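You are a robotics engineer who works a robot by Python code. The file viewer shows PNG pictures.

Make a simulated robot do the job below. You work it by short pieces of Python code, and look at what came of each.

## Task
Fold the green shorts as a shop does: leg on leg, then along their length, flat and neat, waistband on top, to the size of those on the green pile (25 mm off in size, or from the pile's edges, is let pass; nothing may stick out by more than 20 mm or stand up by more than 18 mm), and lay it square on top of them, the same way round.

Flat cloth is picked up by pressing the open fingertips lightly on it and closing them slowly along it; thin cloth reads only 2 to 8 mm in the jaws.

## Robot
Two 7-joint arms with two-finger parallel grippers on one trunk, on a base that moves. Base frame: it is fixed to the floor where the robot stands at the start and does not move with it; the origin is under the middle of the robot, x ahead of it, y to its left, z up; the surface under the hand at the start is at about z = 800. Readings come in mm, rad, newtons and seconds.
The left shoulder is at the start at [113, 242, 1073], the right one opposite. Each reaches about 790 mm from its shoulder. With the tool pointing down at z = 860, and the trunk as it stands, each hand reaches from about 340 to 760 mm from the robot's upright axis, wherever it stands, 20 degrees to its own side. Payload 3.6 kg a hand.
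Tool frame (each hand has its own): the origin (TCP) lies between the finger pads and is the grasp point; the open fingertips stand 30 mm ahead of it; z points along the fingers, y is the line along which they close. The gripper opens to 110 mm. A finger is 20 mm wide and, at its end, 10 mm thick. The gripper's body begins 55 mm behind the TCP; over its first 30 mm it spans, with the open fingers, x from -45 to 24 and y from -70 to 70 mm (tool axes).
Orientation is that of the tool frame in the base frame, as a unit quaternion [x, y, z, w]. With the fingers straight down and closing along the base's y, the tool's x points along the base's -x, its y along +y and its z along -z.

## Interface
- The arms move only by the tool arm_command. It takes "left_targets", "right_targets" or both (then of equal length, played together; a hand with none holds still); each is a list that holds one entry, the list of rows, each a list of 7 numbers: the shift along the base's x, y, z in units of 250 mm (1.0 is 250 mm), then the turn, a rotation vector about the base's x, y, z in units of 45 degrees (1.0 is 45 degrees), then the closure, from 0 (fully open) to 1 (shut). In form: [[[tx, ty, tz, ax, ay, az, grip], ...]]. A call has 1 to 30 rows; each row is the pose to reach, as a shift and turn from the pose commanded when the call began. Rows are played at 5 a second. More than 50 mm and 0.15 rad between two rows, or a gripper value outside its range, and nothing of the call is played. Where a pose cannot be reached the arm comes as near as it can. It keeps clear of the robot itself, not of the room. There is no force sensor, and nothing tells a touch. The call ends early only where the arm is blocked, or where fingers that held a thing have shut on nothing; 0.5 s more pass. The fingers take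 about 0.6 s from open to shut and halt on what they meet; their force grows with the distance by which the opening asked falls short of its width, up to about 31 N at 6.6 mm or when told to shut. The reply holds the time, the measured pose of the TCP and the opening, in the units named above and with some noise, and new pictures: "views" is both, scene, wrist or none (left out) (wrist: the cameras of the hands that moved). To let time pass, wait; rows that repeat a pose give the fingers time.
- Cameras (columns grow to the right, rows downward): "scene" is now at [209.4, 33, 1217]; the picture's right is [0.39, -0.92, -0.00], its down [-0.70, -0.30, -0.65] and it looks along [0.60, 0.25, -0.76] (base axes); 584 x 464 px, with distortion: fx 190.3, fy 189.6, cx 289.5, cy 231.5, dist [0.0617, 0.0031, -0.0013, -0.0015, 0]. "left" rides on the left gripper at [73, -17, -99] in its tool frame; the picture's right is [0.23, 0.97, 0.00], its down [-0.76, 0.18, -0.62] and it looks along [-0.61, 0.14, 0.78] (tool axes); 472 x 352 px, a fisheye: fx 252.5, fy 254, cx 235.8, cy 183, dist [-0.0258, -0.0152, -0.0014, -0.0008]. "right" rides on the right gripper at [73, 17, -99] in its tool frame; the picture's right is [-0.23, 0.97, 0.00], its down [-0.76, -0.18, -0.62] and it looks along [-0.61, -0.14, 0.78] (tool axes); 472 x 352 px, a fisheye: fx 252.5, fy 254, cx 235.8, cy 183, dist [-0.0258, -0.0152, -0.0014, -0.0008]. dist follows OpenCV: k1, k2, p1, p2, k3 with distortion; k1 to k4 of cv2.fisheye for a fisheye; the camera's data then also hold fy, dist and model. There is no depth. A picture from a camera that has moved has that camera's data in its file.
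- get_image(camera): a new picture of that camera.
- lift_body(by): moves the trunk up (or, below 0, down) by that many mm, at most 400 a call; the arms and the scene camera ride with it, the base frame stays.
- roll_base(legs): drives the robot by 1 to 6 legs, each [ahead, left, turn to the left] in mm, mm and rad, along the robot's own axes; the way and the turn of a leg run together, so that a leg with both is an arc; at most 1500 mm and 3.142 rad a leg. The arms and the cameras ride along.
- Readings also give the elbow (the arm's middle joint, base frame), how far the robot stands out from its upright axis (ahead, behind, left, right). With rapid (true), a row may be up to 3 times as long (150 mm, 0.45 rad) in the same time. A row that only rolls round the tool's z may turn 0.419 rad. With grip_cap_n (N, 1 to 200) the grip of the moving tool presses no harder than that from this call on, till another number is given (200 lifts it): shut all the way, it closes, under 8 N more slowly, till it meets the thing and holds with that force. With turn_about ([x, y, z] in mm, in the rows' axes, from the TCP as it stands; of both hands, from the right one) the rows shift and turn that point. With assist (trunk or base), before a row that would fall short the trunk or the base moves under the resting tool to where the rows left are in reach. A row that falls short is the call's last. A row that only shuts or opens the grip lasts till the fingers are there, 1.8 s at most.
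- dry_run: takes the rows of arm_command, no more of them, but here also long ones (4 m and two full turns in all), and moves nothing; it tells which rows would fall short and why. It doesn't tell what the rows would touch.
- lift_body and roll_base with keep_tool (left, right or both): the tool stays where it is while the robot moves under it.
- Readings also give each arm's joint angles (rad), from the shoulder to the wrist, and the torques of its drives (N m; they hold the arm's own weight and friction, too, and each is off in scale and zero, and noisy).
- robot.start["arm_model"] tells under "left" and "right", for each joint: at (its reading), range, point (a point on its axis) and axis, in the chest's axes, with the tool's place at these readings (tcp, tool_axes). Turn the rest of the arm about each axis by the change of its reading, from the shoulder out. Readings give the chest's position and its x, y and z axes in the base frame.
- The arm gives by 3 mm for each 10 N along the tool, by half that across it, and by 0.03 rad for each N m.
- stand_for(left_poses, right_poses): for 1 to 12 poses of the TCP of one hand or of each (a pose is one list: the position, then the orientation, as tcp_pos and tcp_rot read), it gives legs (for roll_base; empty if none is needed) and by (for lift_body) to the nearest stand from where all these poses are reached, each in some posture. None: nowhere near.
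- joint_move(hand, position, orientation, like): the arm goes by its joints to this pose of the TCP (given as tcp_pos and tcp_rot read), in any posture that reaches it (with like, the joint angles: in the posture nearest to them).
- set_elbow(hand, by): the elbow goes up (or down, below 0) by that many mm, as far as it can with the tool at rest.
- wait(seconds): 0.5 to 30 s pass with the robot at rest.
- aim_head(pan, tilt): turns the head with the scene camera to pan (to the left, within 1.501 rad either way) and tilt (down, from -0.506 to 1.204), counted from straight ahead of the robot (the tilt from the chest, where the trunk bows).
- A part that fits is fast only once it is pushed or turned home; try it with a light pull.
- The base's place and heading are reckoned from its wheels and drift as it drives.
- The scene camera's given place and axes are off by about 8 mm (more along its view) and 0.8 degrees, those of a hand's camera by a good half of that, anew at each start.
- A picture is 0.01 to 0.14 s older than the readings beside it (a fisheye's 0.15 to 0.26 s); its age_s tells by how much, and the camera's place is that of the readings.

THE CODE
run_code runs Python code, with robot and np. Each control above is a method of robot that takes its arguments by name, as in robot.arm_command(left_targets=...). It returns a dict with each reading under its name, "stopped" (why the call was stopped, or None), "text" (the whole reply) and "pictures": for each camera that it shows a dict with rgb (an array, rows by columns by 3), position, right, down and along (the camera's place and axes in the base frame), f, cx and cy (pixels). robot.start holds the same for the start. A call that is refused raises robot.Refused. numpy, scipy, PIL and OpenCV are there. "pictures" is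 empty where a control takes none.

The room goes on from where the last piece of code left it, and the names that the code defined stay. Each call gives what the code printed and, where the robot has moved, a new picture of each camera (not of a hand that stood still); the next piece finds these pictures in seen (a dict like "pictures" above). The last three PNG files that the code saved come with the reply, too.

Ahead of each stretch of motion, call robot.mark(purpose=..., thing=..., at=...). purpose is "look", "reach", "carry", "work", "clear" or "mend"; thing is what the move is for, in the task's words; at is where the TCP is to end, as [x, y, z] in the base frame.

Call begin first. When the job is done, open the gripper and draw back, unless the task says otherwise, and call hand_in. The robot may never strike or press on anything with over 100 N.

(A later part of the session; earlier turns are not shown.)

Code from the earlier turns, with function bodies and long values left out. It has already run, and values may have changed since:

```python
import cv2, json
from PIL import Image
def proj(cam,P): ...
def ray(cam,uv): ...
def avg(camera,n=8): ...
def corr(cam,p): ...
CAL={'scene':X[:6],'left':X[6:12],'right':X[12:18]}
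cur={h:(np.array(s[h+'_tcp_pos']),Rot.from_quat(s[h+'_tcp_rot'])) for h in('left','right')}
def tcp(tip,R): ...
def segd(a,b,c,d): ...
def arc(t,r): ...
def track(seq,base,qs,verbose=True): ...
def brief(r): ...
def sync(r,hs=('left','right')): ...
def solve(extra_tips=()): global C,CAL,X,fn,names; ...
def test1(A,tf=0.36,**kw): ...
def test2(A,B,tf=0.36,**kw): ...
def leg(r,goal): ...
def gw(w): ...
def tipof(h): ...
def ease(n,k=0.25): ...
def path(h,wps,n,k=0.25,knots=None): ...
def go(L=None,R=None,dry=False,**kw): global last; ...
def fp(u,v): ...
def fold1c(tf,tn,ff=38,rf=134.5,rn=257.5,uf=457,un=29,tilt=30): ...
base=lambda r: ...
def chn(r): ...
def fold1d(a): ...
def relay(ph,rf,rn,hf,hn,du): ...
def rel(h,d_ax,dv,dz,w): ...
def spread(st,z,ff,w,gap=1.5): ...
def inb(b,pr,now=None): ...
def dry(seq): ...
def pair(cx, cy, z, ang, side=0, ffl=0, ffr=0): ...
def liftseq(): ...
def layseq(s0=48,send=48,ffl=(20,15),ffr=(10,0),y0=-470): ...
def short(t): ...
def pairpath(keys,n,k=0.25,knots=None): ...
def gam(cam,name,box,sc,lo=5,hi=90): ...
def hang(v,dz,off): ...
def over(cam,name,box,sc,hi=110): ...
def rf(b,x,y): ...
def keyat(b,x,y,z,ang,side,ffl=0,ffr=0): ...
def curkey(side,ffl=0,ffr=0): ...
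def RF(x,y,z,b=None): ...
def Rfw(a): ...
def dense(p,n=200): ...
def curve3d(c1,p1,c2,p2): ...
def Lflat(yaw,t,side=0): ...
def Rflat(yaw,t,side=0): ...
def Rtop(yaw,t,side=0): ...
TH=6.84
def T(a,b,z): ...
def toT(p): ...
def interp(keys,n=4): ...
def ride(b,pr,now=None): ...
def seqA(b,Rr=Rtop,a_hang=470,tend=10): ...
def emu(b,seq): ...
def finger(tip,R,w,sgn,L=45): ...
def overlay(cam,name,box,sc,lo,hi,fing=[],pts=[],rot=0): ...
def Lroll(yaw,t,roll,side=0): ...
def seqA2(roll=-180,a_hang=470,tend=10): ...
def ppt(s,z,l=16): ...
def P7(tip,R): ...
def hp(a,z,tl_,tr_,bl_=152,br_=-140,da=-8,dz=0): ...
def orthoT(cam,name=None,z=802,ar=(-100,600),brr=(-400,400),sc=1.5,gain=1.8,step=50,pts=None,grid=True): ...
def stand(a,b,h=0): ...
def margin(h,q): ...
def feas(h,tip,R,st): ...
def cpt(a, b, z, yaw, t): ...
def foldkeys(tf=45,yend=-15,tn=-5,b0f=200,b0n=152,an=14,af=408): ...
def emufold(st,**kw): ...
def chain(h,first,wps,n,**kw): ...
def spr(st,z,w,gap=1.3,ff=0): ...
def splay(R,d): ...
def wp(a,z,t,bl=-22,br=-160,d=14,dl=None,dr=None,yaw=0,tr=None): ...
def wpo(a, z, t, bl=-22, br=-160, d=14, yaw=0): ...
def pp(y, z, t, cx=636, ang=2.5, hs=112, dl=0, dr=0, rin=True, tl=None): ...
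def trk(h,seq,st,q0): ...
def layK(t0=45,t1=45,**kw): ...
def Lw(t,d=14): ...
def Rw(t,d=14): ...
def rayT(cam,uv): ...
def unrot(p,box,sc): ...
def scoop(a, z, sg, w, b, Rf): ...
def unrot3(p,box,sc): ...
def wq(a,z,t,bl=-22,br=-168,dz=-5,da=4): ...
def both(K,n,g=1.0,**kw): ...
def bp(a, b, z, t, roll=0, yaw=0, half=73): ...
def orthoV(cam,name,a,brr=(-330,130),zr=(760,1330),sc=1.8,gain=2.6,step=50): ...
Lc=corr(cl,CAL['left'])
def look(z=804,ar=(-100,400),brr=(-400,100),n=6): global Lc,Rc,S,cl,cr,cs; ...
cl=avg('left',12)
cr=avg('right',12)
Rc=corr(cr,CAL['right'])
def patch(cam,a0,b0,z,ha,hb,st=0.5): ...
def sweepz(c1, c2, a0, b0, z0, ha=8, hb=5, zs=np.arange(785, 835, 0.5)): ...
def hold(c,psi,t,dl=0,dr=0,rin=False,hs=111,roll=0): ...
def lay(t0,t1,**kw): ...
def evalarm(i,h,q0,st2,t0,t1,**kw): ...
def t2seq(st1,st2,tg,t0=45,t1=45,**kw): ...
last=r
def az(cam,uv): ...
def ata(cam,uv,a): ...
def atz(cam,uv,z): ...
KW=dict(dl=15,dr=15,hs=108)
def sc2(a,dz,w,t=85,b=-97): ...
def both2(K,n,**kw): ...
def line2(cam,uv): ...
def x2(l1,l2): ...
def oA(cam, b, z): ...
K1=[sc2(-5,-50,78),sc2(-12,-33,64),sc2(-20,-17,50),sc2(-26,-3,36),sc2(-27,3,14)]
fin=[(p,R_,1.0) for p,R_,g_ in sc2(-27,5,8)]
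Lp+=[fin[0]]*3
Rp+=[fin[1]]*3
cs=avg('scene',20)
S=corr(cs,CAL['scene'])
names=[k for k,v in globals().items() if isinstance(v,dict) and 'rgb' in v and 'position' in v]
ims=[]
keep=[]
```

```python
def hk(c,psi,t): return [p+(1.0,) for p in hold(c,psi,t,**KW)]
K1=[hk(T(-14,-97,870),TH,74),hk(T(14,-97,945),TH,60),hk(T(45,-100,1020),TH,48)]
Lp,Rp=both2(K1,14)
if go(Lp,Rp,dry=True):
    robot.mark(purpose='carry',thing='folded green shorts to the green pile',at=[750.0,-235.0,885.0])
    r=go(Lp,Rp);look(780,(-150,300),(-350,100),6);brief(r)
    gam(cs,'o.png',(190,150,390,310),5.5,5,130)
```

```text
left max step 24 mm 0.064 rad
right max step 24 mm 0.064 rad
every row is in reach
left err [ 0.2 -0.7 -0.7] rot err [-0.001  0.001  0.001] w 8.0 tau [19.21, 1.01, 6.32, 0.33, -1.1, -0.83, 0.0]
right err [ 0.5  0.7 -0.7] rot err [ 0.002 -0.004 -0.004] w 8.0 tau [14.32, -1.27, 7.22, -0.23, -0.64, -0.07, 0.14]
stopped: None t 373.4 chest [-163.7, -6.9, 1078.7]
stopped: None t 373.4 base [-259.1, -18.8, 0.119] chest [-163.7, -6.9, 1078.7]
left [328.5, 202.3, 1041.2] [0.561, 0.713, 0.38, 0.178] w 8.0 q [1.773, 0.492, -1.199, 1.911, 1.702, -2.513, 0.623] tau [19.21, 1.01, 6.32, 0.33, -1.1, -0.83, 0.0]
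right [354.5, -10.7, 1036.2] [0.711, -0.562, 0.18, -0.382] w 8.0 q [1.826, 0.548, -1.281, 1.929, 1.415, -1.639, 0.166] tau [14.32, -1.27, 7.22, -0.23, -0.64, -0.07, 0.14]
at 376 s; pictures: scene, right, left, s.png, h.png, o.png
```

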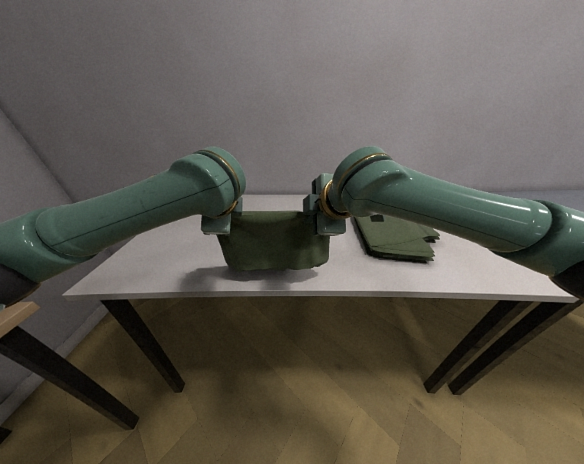

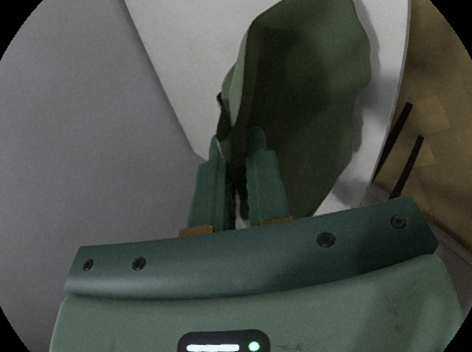

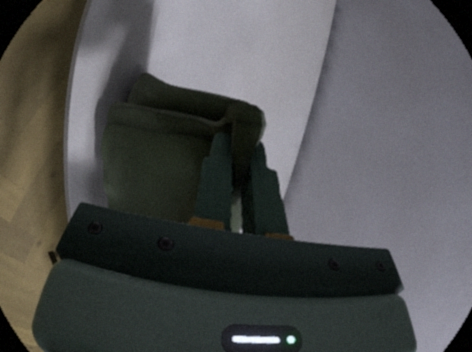

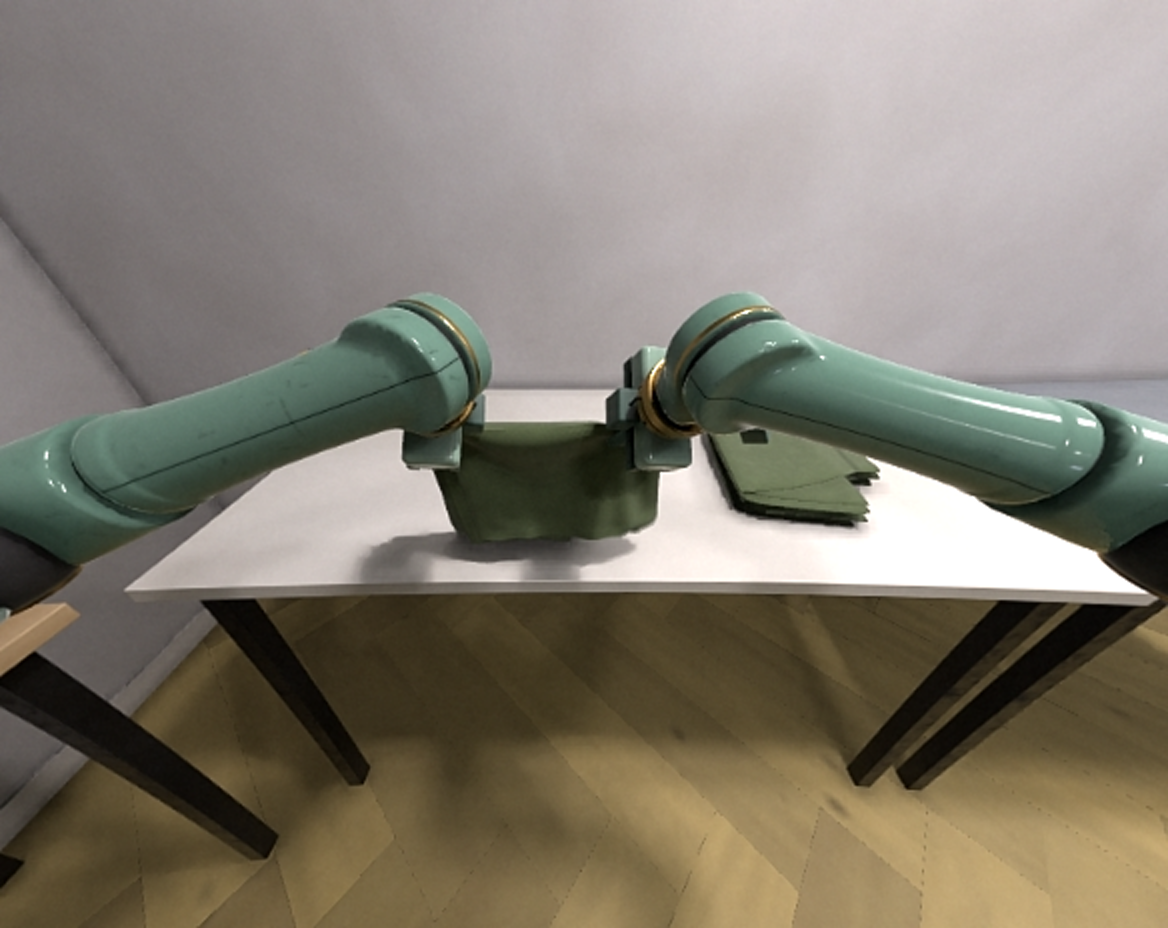

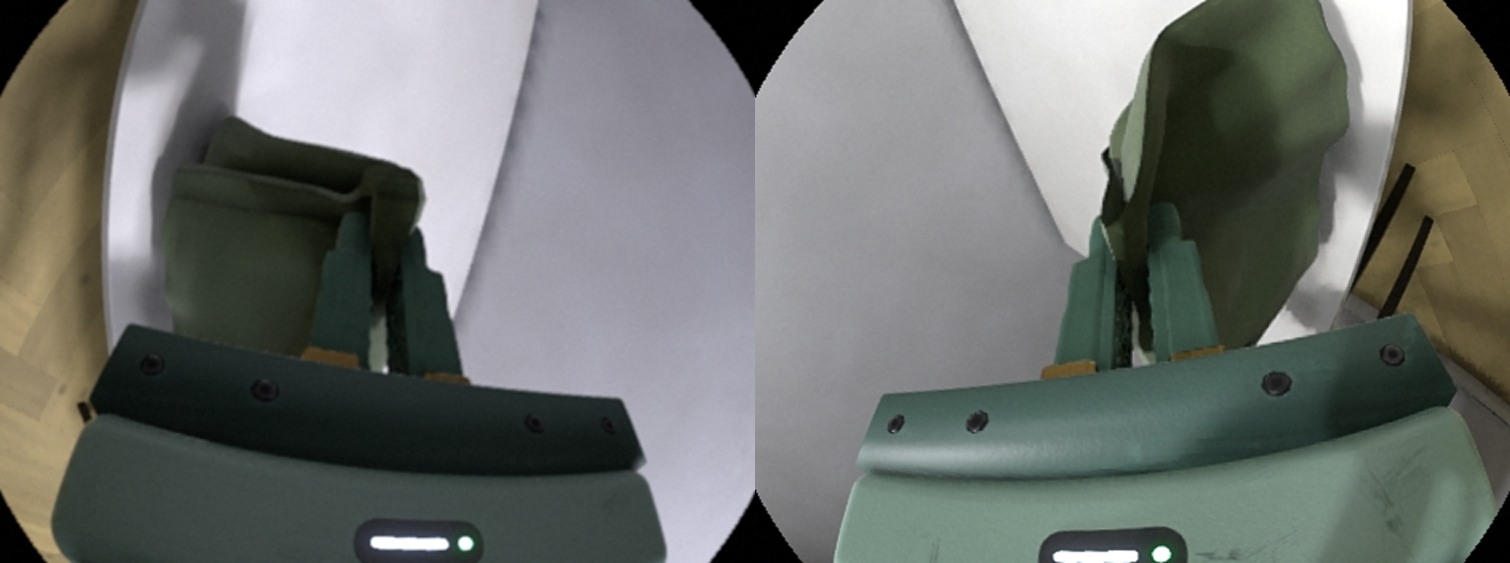

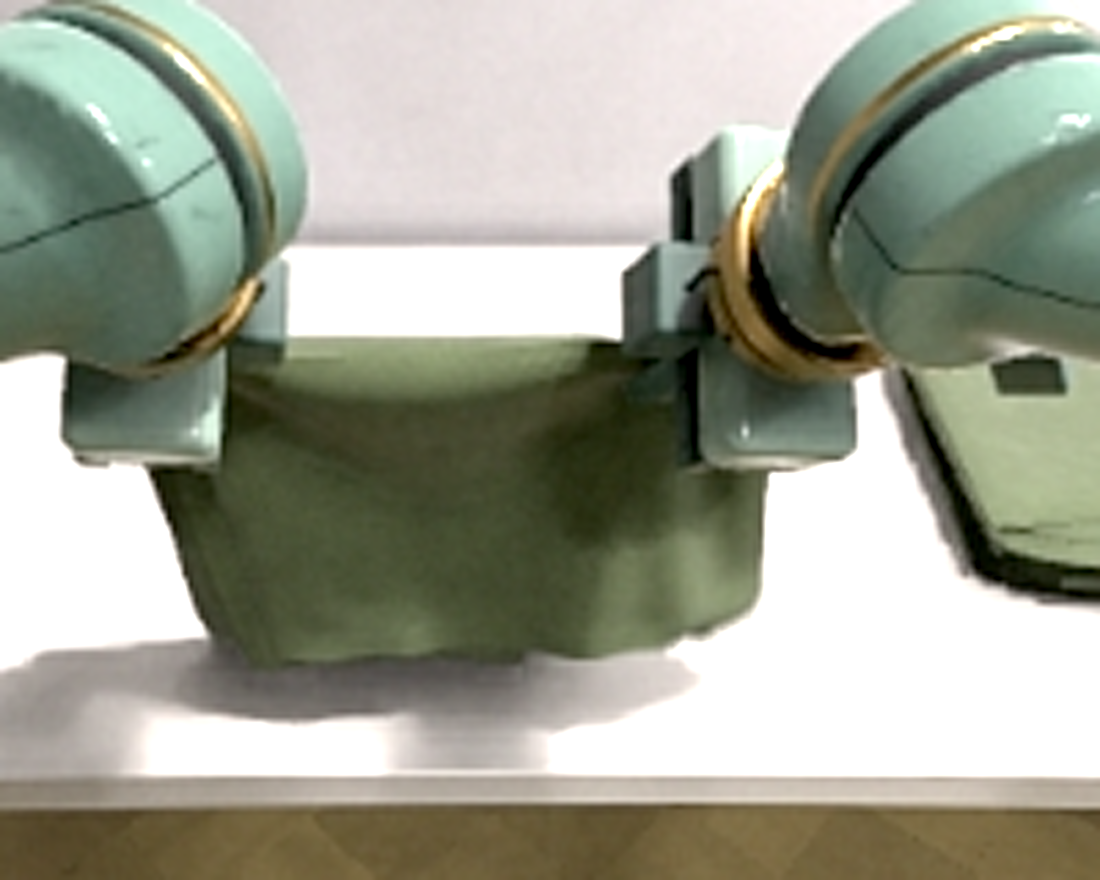

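```python
PO=T(418,-458,0);PPSI=TH-94.3;PZ=847
def PU(): return np.array([np.cos(np.radians(PPSI)),np.sin(np.radians(PPSI)),0])
def PV(): return np.array([-np.sin(np.radians(PPSI)),np.cos(np.radians(PPSI)),0])
def PP(u,v,h): return PO+u*PU()+v*PV()+np.array([0,0,PZ+h])
def toP(p): q=np.asarray(p)-PO;return np.array([q@PU(),q@PV(),q[2]-PZ])
def hp(u,h,t,v=-133,dy=-1.2,g=1.0): return [p+(g,) for p in hold(PP(u,v,h),PPSI+dy,t,**KW)]
def layp(t0,t1):
    return [hp(u,h,t0+(t1-t0)*f) for u,h,f in[(305,285,0),(275,238,0),(240,205,0),(207,172,0.1),(160,130,0.35),(105,83,0.65),(62,44,0.9),(32,16,1),(-10,30,1),(-40,70,1)]]
nowp=[(tipof(h),cur[h][1]) for h in('left','right')]
for s2 in[(-205,-250,-30),(-205,-290,-30),(-205,-270,-38),(-205,-310,-22),(-230,-270,-30)]:
    st2=stand(*s2)
    for t0,t1 in[(30,45),(45,45),(35,55),(45,62)]:
        l_=[[inb(st2,p) for p in k] for k in layp(t0,t1)]
        up=hold(T(50,-130,1110),TH-12,(48+t0)/2,**KW)
        t=dry([up]+interp([up,l_[0]],4)+l_[1:]);print(s2,t0,t1,short(t) or t[:60])
```

```text
(-205, -250, -30) 30 45 [('l', 'row 4, 5, 6 ', 'joint 2 at its end (1 ', '15.0')]
(-205, -250, -30) 45 45 [('l', 'row 5, 6 ', 'joint 2 at its end (1 ', '34.0')]
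(-205, -250, -30) 35 55 [('l', 'row 5, 6 ', 'joint 2 at its end (1 ', '69.0'), ('r', 'row 13, 14 ', 'joint 2, 6 at its end ', '19.0')]
(-205, -250, -30) 45 62 [('l', 'row 5, 6 ', 'joint 2 at its end (1 ', '34.0'), ('r', 'row 12, 13, 14 ', 'joint 2, 6 at its end ', '8.0')]
(-205, -290, -30) 30 45 [('l', 'row 5, 6 ', 'joint 2 at its end (1 ', '49.0'), ('r', 'row 13, 14 ', 'joint 2, 6 at its end ', '18.0')]
(-205, -290, -30) 45 45 [('r', 'row 13, 14 ', 'joint 2, 6 at its end ', '18.0')]
(-205, -290, -30) 35 55 [('l', 'row 5, 6 ', 'joint 2 at its end (1 ', '31.0'), ('r', 'row 12, 13, 14 ', 'joint 2, 6 at its end ', '17.0')]
(-205, -290, -30) 45 62 [('r', 'row 11, 12, 13, 14 ', 'joint 2, 6 at its end ', '6.0')]
(-205, -270, -38) 30 45 [('l', 'row 5, 6 ', 'the arm is stretched', '24.0'), ('r', 'row 13, 14 ', 'joint 2, 6 at its end ', '44.0')]
(-205, -270, -38) 45 45 [('r', 'row 13, 14 ', 'joint 2, 6 at its end ', '44.0')]
(-205, -270, -38) 35 55 [('l', 'row 5 ', 'the arm is stretched', '8.0'), ('r', 'row 12, 13, 14 ', 'joint 2, 6 at its end ', '40.0')]
(-205, -270, -38) 45 62 [('r', 'row 11, 12, 13, 14 ', 'joint 2, 6 at its end ', '26.0')]
(-205, -310, -22) 30 45 [('l', 'row 5, 6 ', 'joint 2 at its end (1 ', '79.0'), ('r', 'row 14 ', 'joint 2, 5, 6 at its e', '30.0')]
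(-205, -310, -22) 45 45 [('l', 'row 5 ', 'joint 2 at its end (1 ', '23.0'), ('r', 'row 14 ', 'joint 2, 5, 6 at its e', '30.0')]
(-205, -310, -22) 35 55 [('l', 'row 5, 6 ', 'joint 2 at its end (1 ', '60.0'), ('r', 'row 13, 14 ', 'joint 2, 5, 6 at its e', '35.0')]
(-205, -310, -22) 45 62 [('l', 'row 5 ', 'joint 2 at its end (1 ', '23.0'), ('r', 'row 12, 13, 14 ', 'joint 2, 5 at its end ', '25.0')]
(-230, -270, -30) 30 45 [('l', 'row 4, 5, 6 ', 'the arm is stretched', '11.0'), ('r', 'row 14 ', 'joint 2, 6 at its end ', '49.0')]
(-230, -270, -30) 45 45 [('l', 'row 5, 6 ', 'the arm is stretched', '29.0'), ('r', 'row 14 ', 'joint 2, 6 at its end ', '49.0')]
(-230, -270, -30) 35 55 [('l', 'row 5, 6 ', 'the arm is stretched', '62.0'), ('r', 'row 13, 14 ', 'joint 2, 6 at its end ', '43.0')]
(-230, -270, -30) 45 62 [('l', 'row 5, 6 ', 'the arm is stretched', '29.0'), ('r', 'row 12, 13, 14 ', 'joint 2, 6 at its end ', '30.0')]
at 376 s; pictures: scene
```

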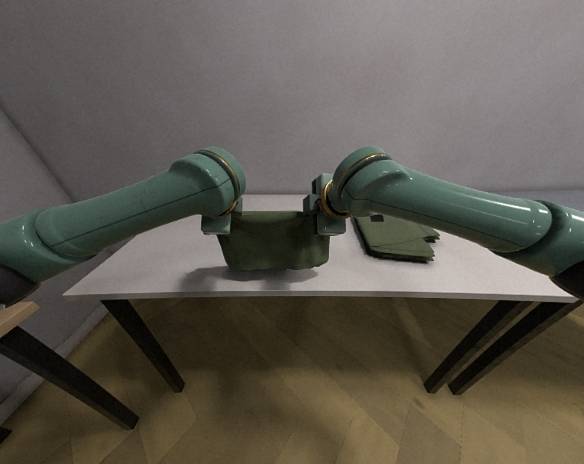

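```python
def layp(t0,t1):
    return [hp(u,h,t0+(t1-t0)*f) for u,h,f in[(290,280,0),(268,238,0),(240,205,0),(207,172,0.1),(160,130,0.35),(105,83,0.65),(62,44,0.9),(28,16,1)]]+[hp(-8,26,t1-5),hp(-20,70,t1-20)]
for s2 in[(-205,-250,-30),(-205,-270,-30),(-205,-250,-36),(-205,-230,-36),(-205,-230,-42),(-205,-280,-24)]:
    st2=stand(*s2)
    for t0,t1 in[(45,45),(55,45),(55,52)]:
        l_=[[inb(st2,p) for p in k] for k in layp(t0,t1)]
        up=hold(T(50,-130,1110),TH-12,(48+t0)/2,**KW)
        t=dry([up]+interp([up,l_[0]],4)+l_[1:]);print(s2,t0,t1,short(t) or t[:60])
```

```text
(-205, -250, -30) 45 45 [('l', 'row 5 ', 'joint 2 at its end (1 ', '19.0')]
(-205, -250, -30) 55 45 every row is in reach
(-205, -250, -30) 55 52 every row is in reach
(-205, -270, -30) 45 45 every row is in reach
(-205, -270, -30) 55 45 every row is in reach
(-205, -270, -30) 55 52 every row is in reach
(-205, -250, -36) 45 45 every row is in reach
(-205, -250, -36) 55 45 every row is in reach
(-205, -250, -36) 55 52 [('r', 'row 13 ', 'joint 2, 6 at its end ', '34.0')]
(-205, -230, -36) 45 45 [('l', 'row 5 ', 'the arm is stretched', '6.0')]
(-205, -230, -36) 55 45 every row is in reach
(-205, -230, -36) 55 52 every row is in reach
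(-205, -230, -42) 45 45 [('r', 'row 13 ', 'joint 2, 6 at its end ', '8.0')]
(-205, -230, -42) 55 45 [('r', 'row 13 ', 'joint 2, 6 at its end ', '8.0')]
(-205, -230, -42) 55 52 [('r', 'row 12, 13, 14 ', 'joint 2, 6 at its end ', '18.0')]
(-205, -280, -24) 45 45 [('l', 'row 5 ', 'joint 2 at its end (1 ', '24.0')]
(-205, -280, -24) 55 45 every row is in reach
(-205, -280, -24) 55 52 every row is in reach
at 376 s; pictures: scene
```

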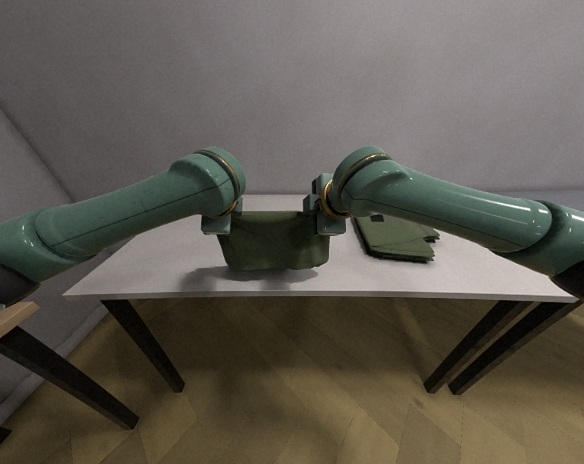

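```python
ST2=stand(-205,-265,-30)
l0=[inb(ST2,p[:2])+(1.0,) for p in layp(48,46)[0]]
up=hk(T(52,-125,1100),TH-8,48)
Lp,Rp=both2([up,l0],24,knots=[0.3,1])
print([toT(p[0]).round(0) for p in l0])
if go(Lp,Rp,dry=True):
    robot.mark(purpose='carry',thing='folded green shorts to the green pile',at=list(map(float,tcp(*layp(48,46)[7][0][:2]))))
    r=go(Lp,Rp);look(780,(-150,300),(-350,100),4);brief(r)
```

```text
[array([ 153., -280., 1129.]), array([ -43., -370., 1124.])]
left max step 25 mm 0.073 rad
right max step 15 mm 0.073 rad
every row is in reach
left err [ 0.  -0.5 -0.8] rot err [-0.003  0.003 -0.001] w 8.0 tau [23.23, 3.74, 1.84, 5.43, -0.37, 0.86, -0.09]
right err [ 1.8  0.3 -0.6] rot err [ 0.004  0.003 -0.001] w 8.0 tau [11.7, -1.8, 4.3, -4.06, -0.43, -0.89, 0.11]
stopped: None t 381.1 chest [-163.5, -7.0, 1078.5]
stopped: None t 381.1 base [-259.1, -18.8, 0.119] chest [-163.5, -7.0, 1078.5]
left [473.0, -46.2, 1148.1] [0.858, 0.296, 0.222, 0.357] w 8.0 q [2.044, -0.3, -0.735, 0.419, 1.44, -1.407, -1.545] tau [23.23, 3.74, 1.84, 5.43, -0.37, 0.86, -0.09]
right [290.3, -157.7, 1143.3] [-0.295, 0.859, -0.354, 0.223] w 8.0 q [2.672, 0.492, -1.908, 1.909, 2.372, -2.334, 1.497] tau [11.7, -1.8, 4.3, -4.06, -0.43, -0.89, 0.11]
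at 382 s; pictures: scene, right, left, s.png, h.png, o.png
```

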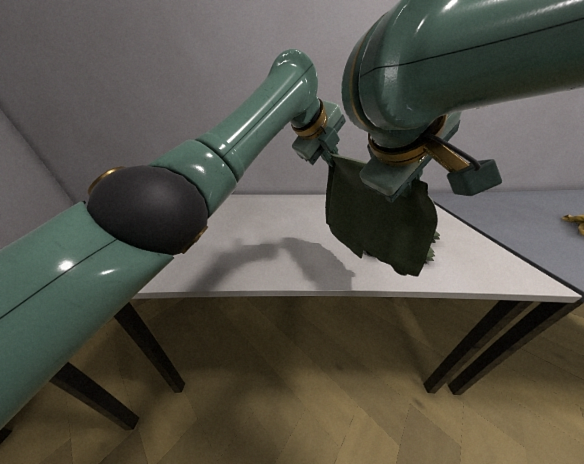

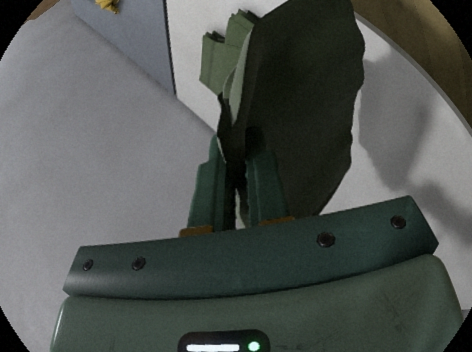

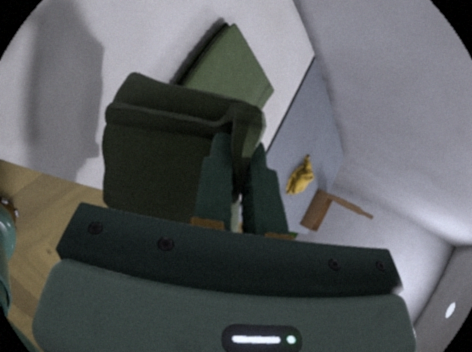

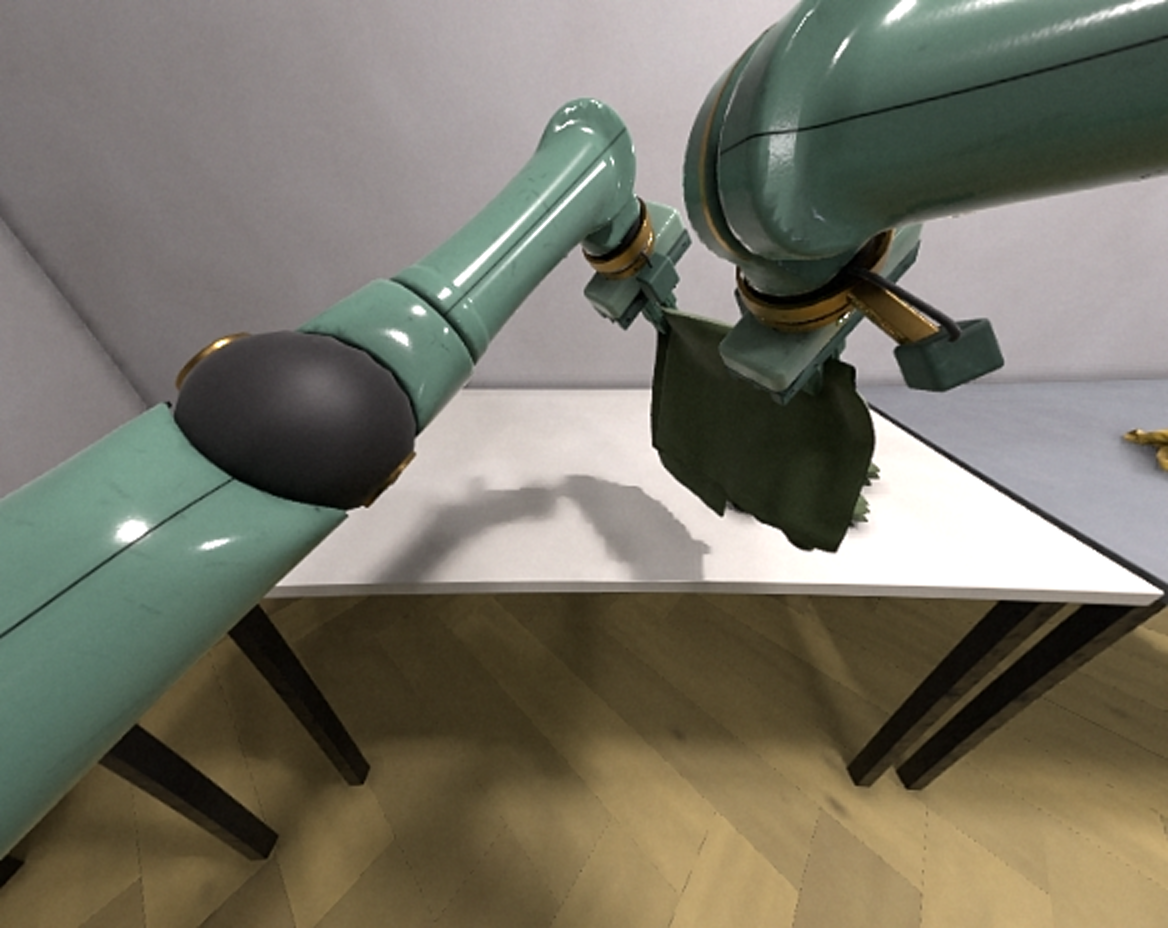

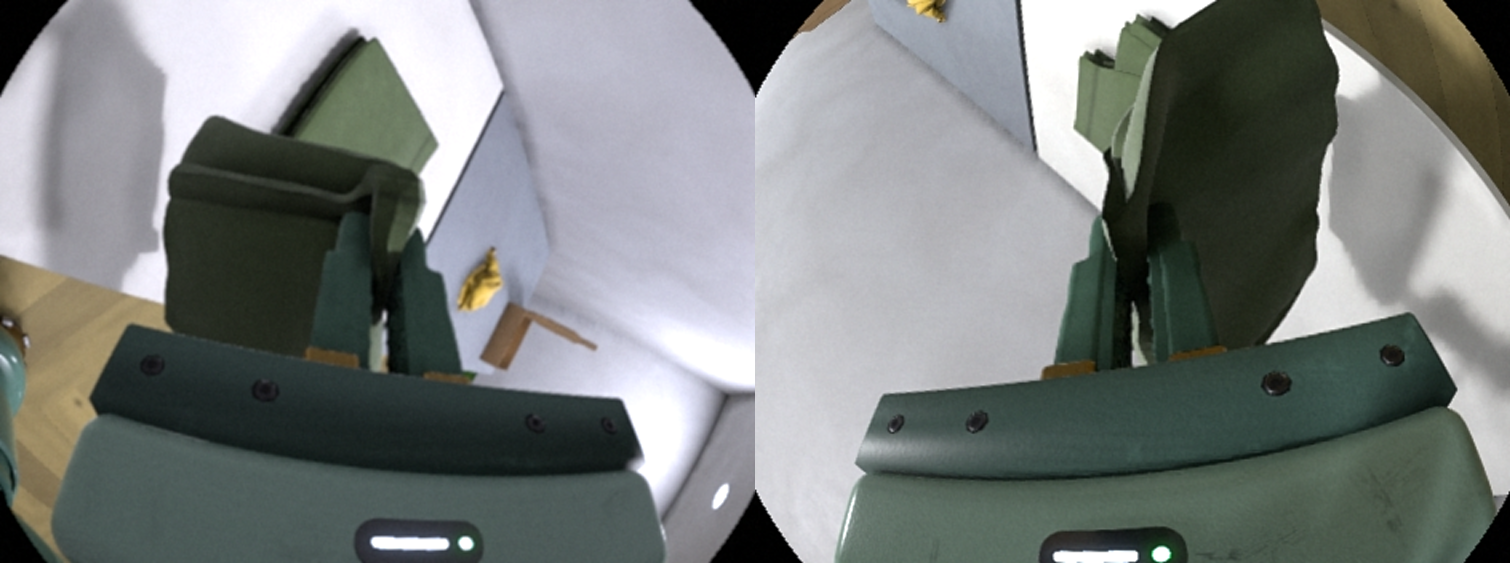

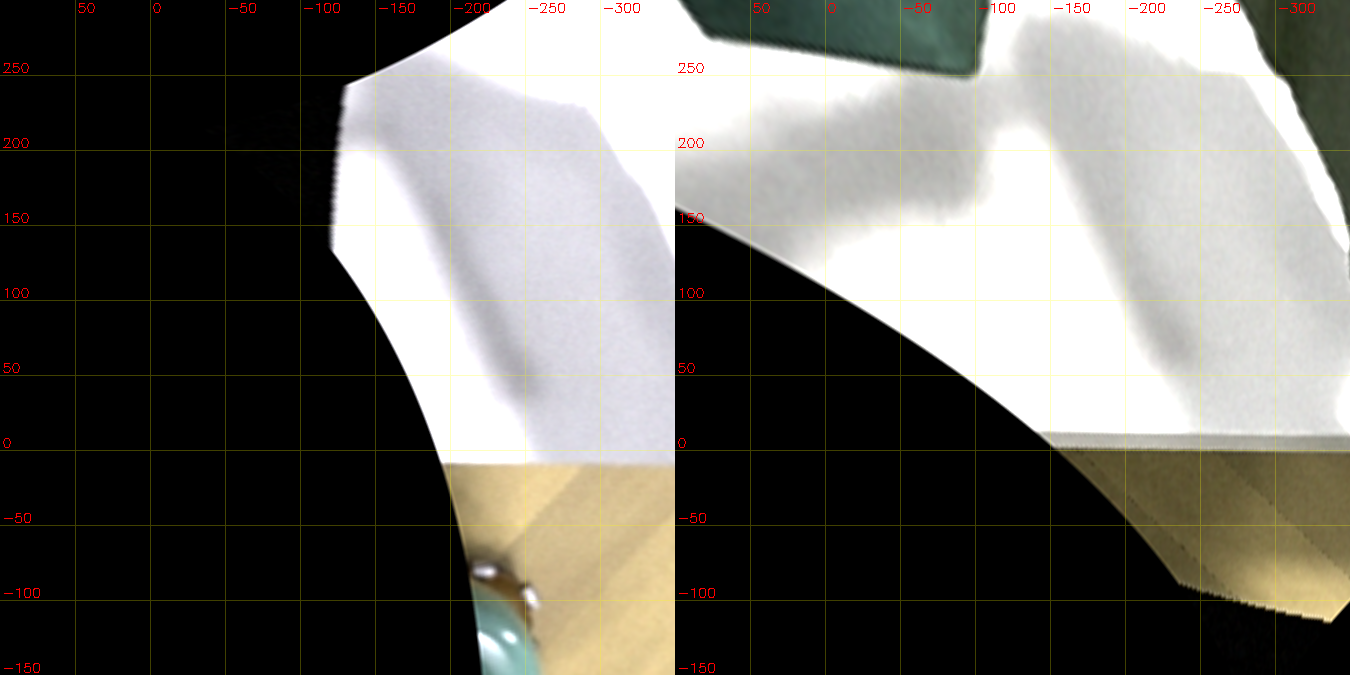

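```python
print(last['left_elbow'],last['right_elbow'],leg(last,ST2))
robot.mark(purpose='carry',thing='folded green shorts to the green pile',at=list(map(float,tcp(*layp(48,46)[7][0][:2]))))
r=robot.roll_base(legs=leg(last,ST2));last=r;sync(r);NOW=base(r);brief(r)
def orthoP(cam,h=0,ur=(-60,340),vr=(-370,70),sc=1.6,gain=1.8,step=50,grid=True):
    # picture: v (far side) up, u (toward the waistband) to the right
    Vs=vr[1]-np.arange(int((vr[1]-vr[0])*sc))/sc;Us=ur[0]+np.arange(int((ur[1]-ur[0])*sc))/sc
    V_,U_=np.meshgrid(Vs,Us,indexing='ij');P_=PO+U_[...,None]*PU()+V_[...,None]*PV()+np.array([0,0,PZ+h])
    uv=proj(cam,P_).astype(np.float32);im=np.ascontiguousarray(np.clip(cv2.remap(cam.get('f32',cam['rgb'].astype(np.float32)),uv[...,0],uv[...,1],cv2.INTER_CUBIC)*gain,0,255).astype(np.uint8));o=im.copy()
    if grid:
        for x in range(int(np.ceil(vr[0]/step)*step),vr[1],step):
            r_=int((vr[1]-x)*sc);cv2.line(o,(0,r_),(im.shape[1],r_),(255,255,0),1);[cv2.putText(i_,str(x),(2,r_-3),0,0.45,(255,0,0),1) for i_ in(im,o)]
        for y in range(int(np.ceil(ur[0]/step)*step),ur[1],step):
            c=int((y-ur[0])*sc);cv2.line(o,(c,0),(c,im.shape[0]),(255,255,0),1);[cv2.putText(i_,str(y),(c+2,12),0,0.45,(255,0,0),1) for i_ in(im,o)]
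    return cv2.addWeighted(im,0.75,o,0.25,0)
def lookP(h=0,n=8,**kw):
    look(n=n);Image.fromarray(np.hstack([orthoP(c,h,**kw) for c in(S,Lc,Rc)])).save('o.png')
    print('tips',toP(tipof('left')).round(1),toP(tipof('right')).round(1),'cams',[toP(c['position']).round(0).tolist() for c in(S,Lc,Rc)])
lookP()
```

```text
[119.0, 158.1, 1156.1] [95.0, -344.0, 1281.1] [[402.50974808674647, -12.438141784049115, -0.5232182547618867]]
stopped: None t 388.6 base [129.1, -82.2, -0.385] chest [216.4, -118.9, 1078.5]
left [756.2, -458.8, 1147.8] [0.904, 0.075, 0.126, 0.401] w 8.0 q [2.042, -0.298, -0.735, 0.421, 1.44, -1.407, -1.543] tau [23.46, 3.64, 2.05, 5.23, -0.24, 0.89, -0.1]
right [542.3, -469.0, 1143.1] [-0.073, 0.905, -0.399, 0.127] w 8.0 q [2.672, 0.492, -1.908, 1.909, 2.372, -2.334, 1.496] tau [11.44, -0.9, 4.71, -4.43, -0.4, -0.92, 0.04]
tips [274.3 -21.9 281.4] [ 275.  -236.1  276.6] cams [[-55.0, -442.0, 404.0], [154.0, 16.0, 365.0], [185.0, -340.0, 337.0]]
at 390 s; pictures: scene, right, left, s.png, h.png, o.png
```

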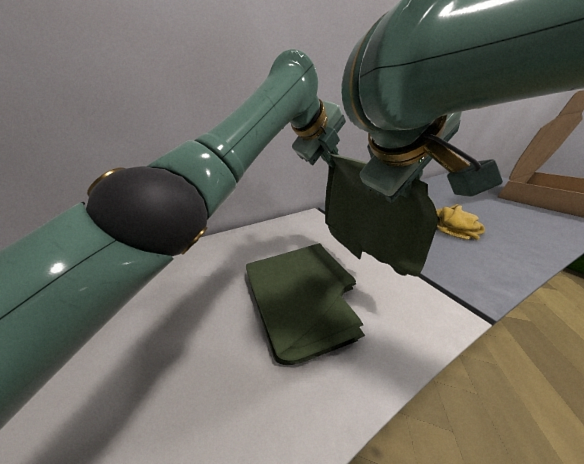

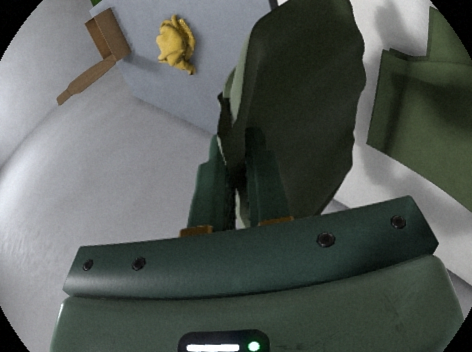

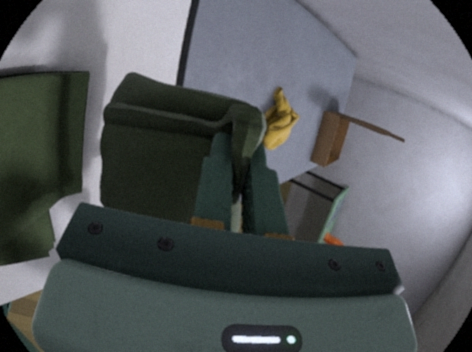

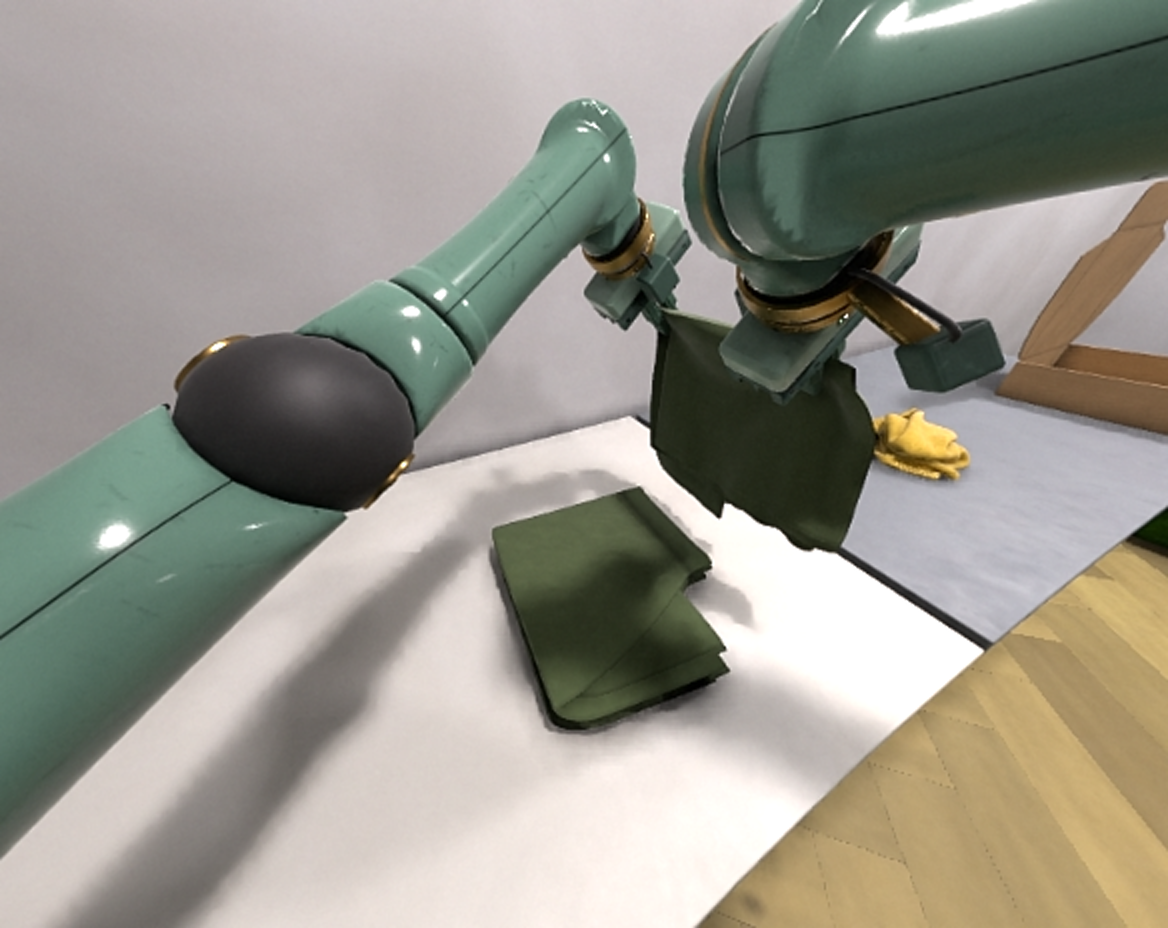

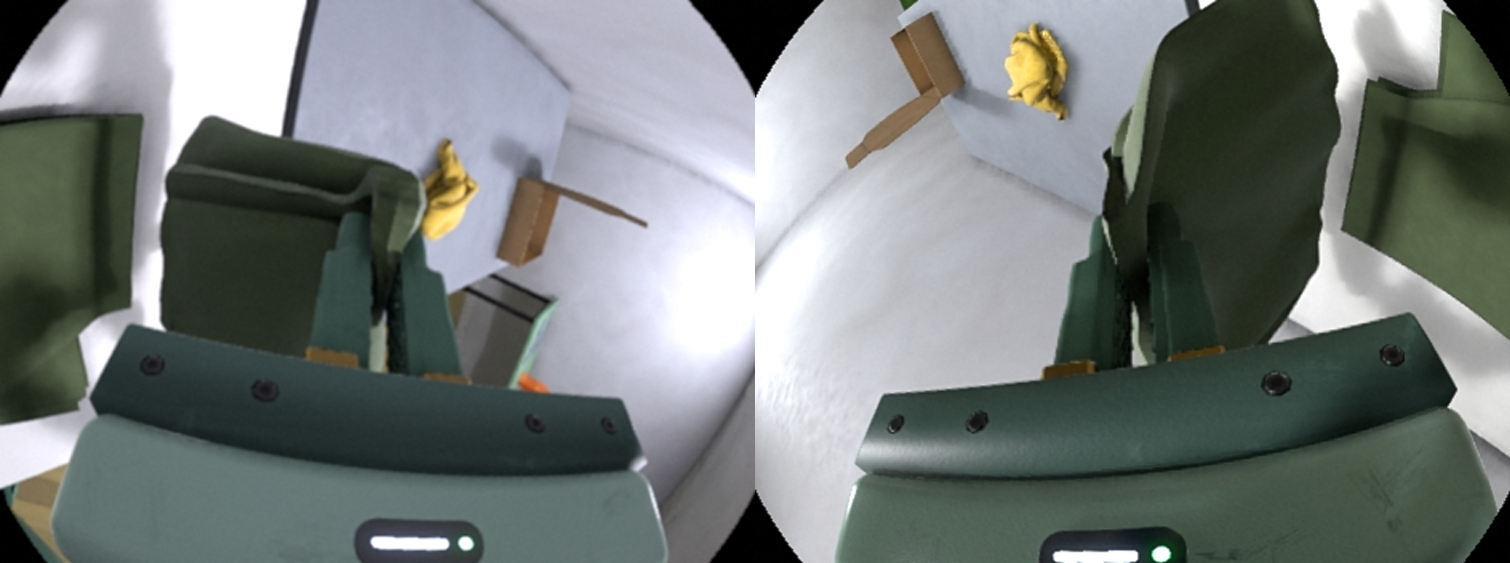

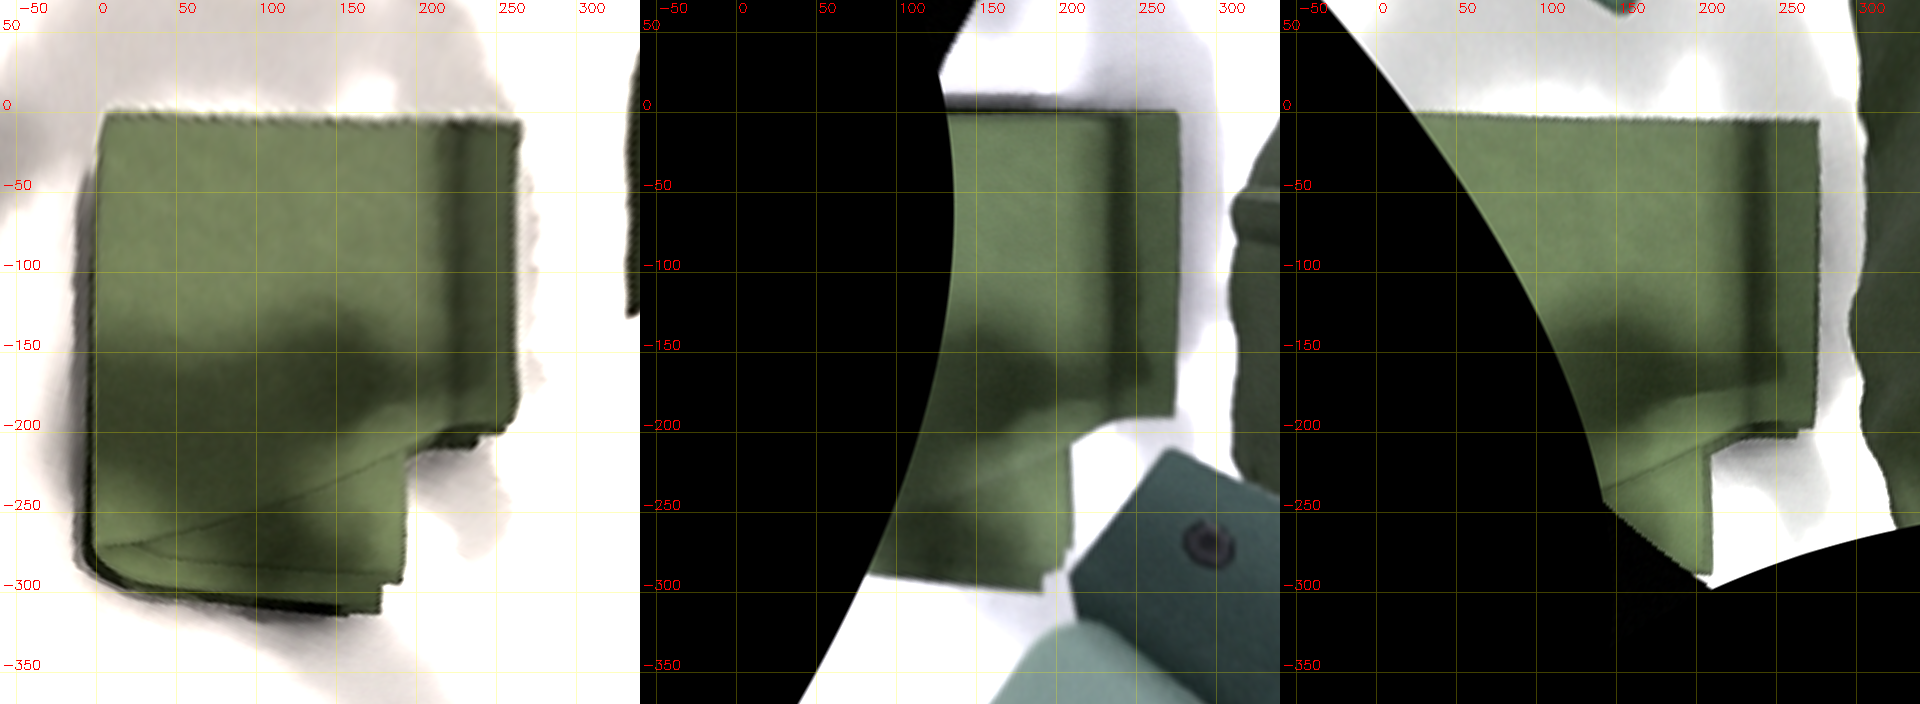

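```python
PO=PP(11,-1,-PZ);PPSI-=1.0;PZ=843
look(n=14);S_pile,L_pile,R_pile=S,Lc,Rc
gam(cs,'s.png',(315,145,445,285),7,3,70)
gam(cl,'h.png',(90,55,290,225),6,3,70)
gam(cr,'o.png',(200,0,380,225),5,3,70)
def ath(cam,uv,h):
    d=ray(cam,[uv])[0];o=cam['position'];return toP(o+d*(PZ+h-o[2])/d[2]).round(0)
print(toP(tipof('left')),toP(tipof('right')))
for uv in[(131,73),(106,108),(102,160),(105,205)]: print('L',uv,[ath(Lc,uv,h).tolist() for h in(45,105,140)])
for uv in[(363,45),(362,85),(352,165),(348,3)]: print('R',uv,[ath(Rc,uv,h).tolist() for h in(45,105,140)])
for uv in[(326,222),(330,232),(360.5,258),(361.5,251),(402,274),(418,275),(437,218)]: print('S',uv,[ath(S,uv,h).tolist() for h in(45,105,140)])
```

```text
[263.659 -16.336 285.406] [ 268.029 -230.427  280.623]
L (131, 73) [[316.0, 9.0, 45.0], [284.0, 11.0, 105.0], [265.0, 12.0, 140.0]]
L (106, 108) [[285.0, -42.0, 45.0], [259.0, -30.0, 105.0], [244.0, -24.0, 140.0]]
L (102, 160) [[286.0, -117.0, 45.0], [260.0, -92.0, 105.0], [244.0, -77.0, 140.0]]
L (105, 205) [[293.0, -194.0, 45.0], [266.0, -155.0, 105.0], [249.0, -132.0, 140.0]]
R (363, 45) [[282.0, -205.0, 45.0], [261.0, -231.0, 105.0], [249.0, -247.0, 140.0]]
R (362, 85) [[278.0, -143.0, 45.0], [258.0, -182.0, 105.0], [247.0, -205.0, 140.0]]
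R (352, 165) [[270.0, 27.0, 45.0], [252.0, -47.0, 105.0], [241.0, -90.0, 140.0]]
R (348, 3) [[303.0, -259.0, 45.0], [278.0, -274.0, 105.0], [264.0, -284.0, 140.0]]
S (326, 222) [[312.0, 53.0, 45.0], [251.0, -28.0, 105.0], [215.0, -76.0, 140.0]]
S (330, 232) [[288.0, -8.0, 45.0], [231.0, -80.0, 105.0], [197.0, -122.0, 140.0]]
S (360.5, 258) [[290.0, -153.0, 45.0], [233.0, -201.0, 105.0], [199.0, -229.0, 140.0]]
S (361.5, 251) [[314.0, -130.0, 45.0], [253.0, -182.0, 105.0], [217.0, -212.0, 140.0]]
S (402, 274) [[343.0, -242.0, 45.0], [277.0, -275.0, 105.0], [238.0, -294.0, 140.0]]
S (418, 275) [[376.0, -260.0, 45.0], [304.0, -290.0, 105.0], [262.0, -307.0, 140.0]]
S (437, 218) [[695.0, -91.0, 45.0], [571.0, -149.0, 105.0], [498.0, -183.0, 140.0]]
at 390 s; pictures: s.png, h.png, o.png
```

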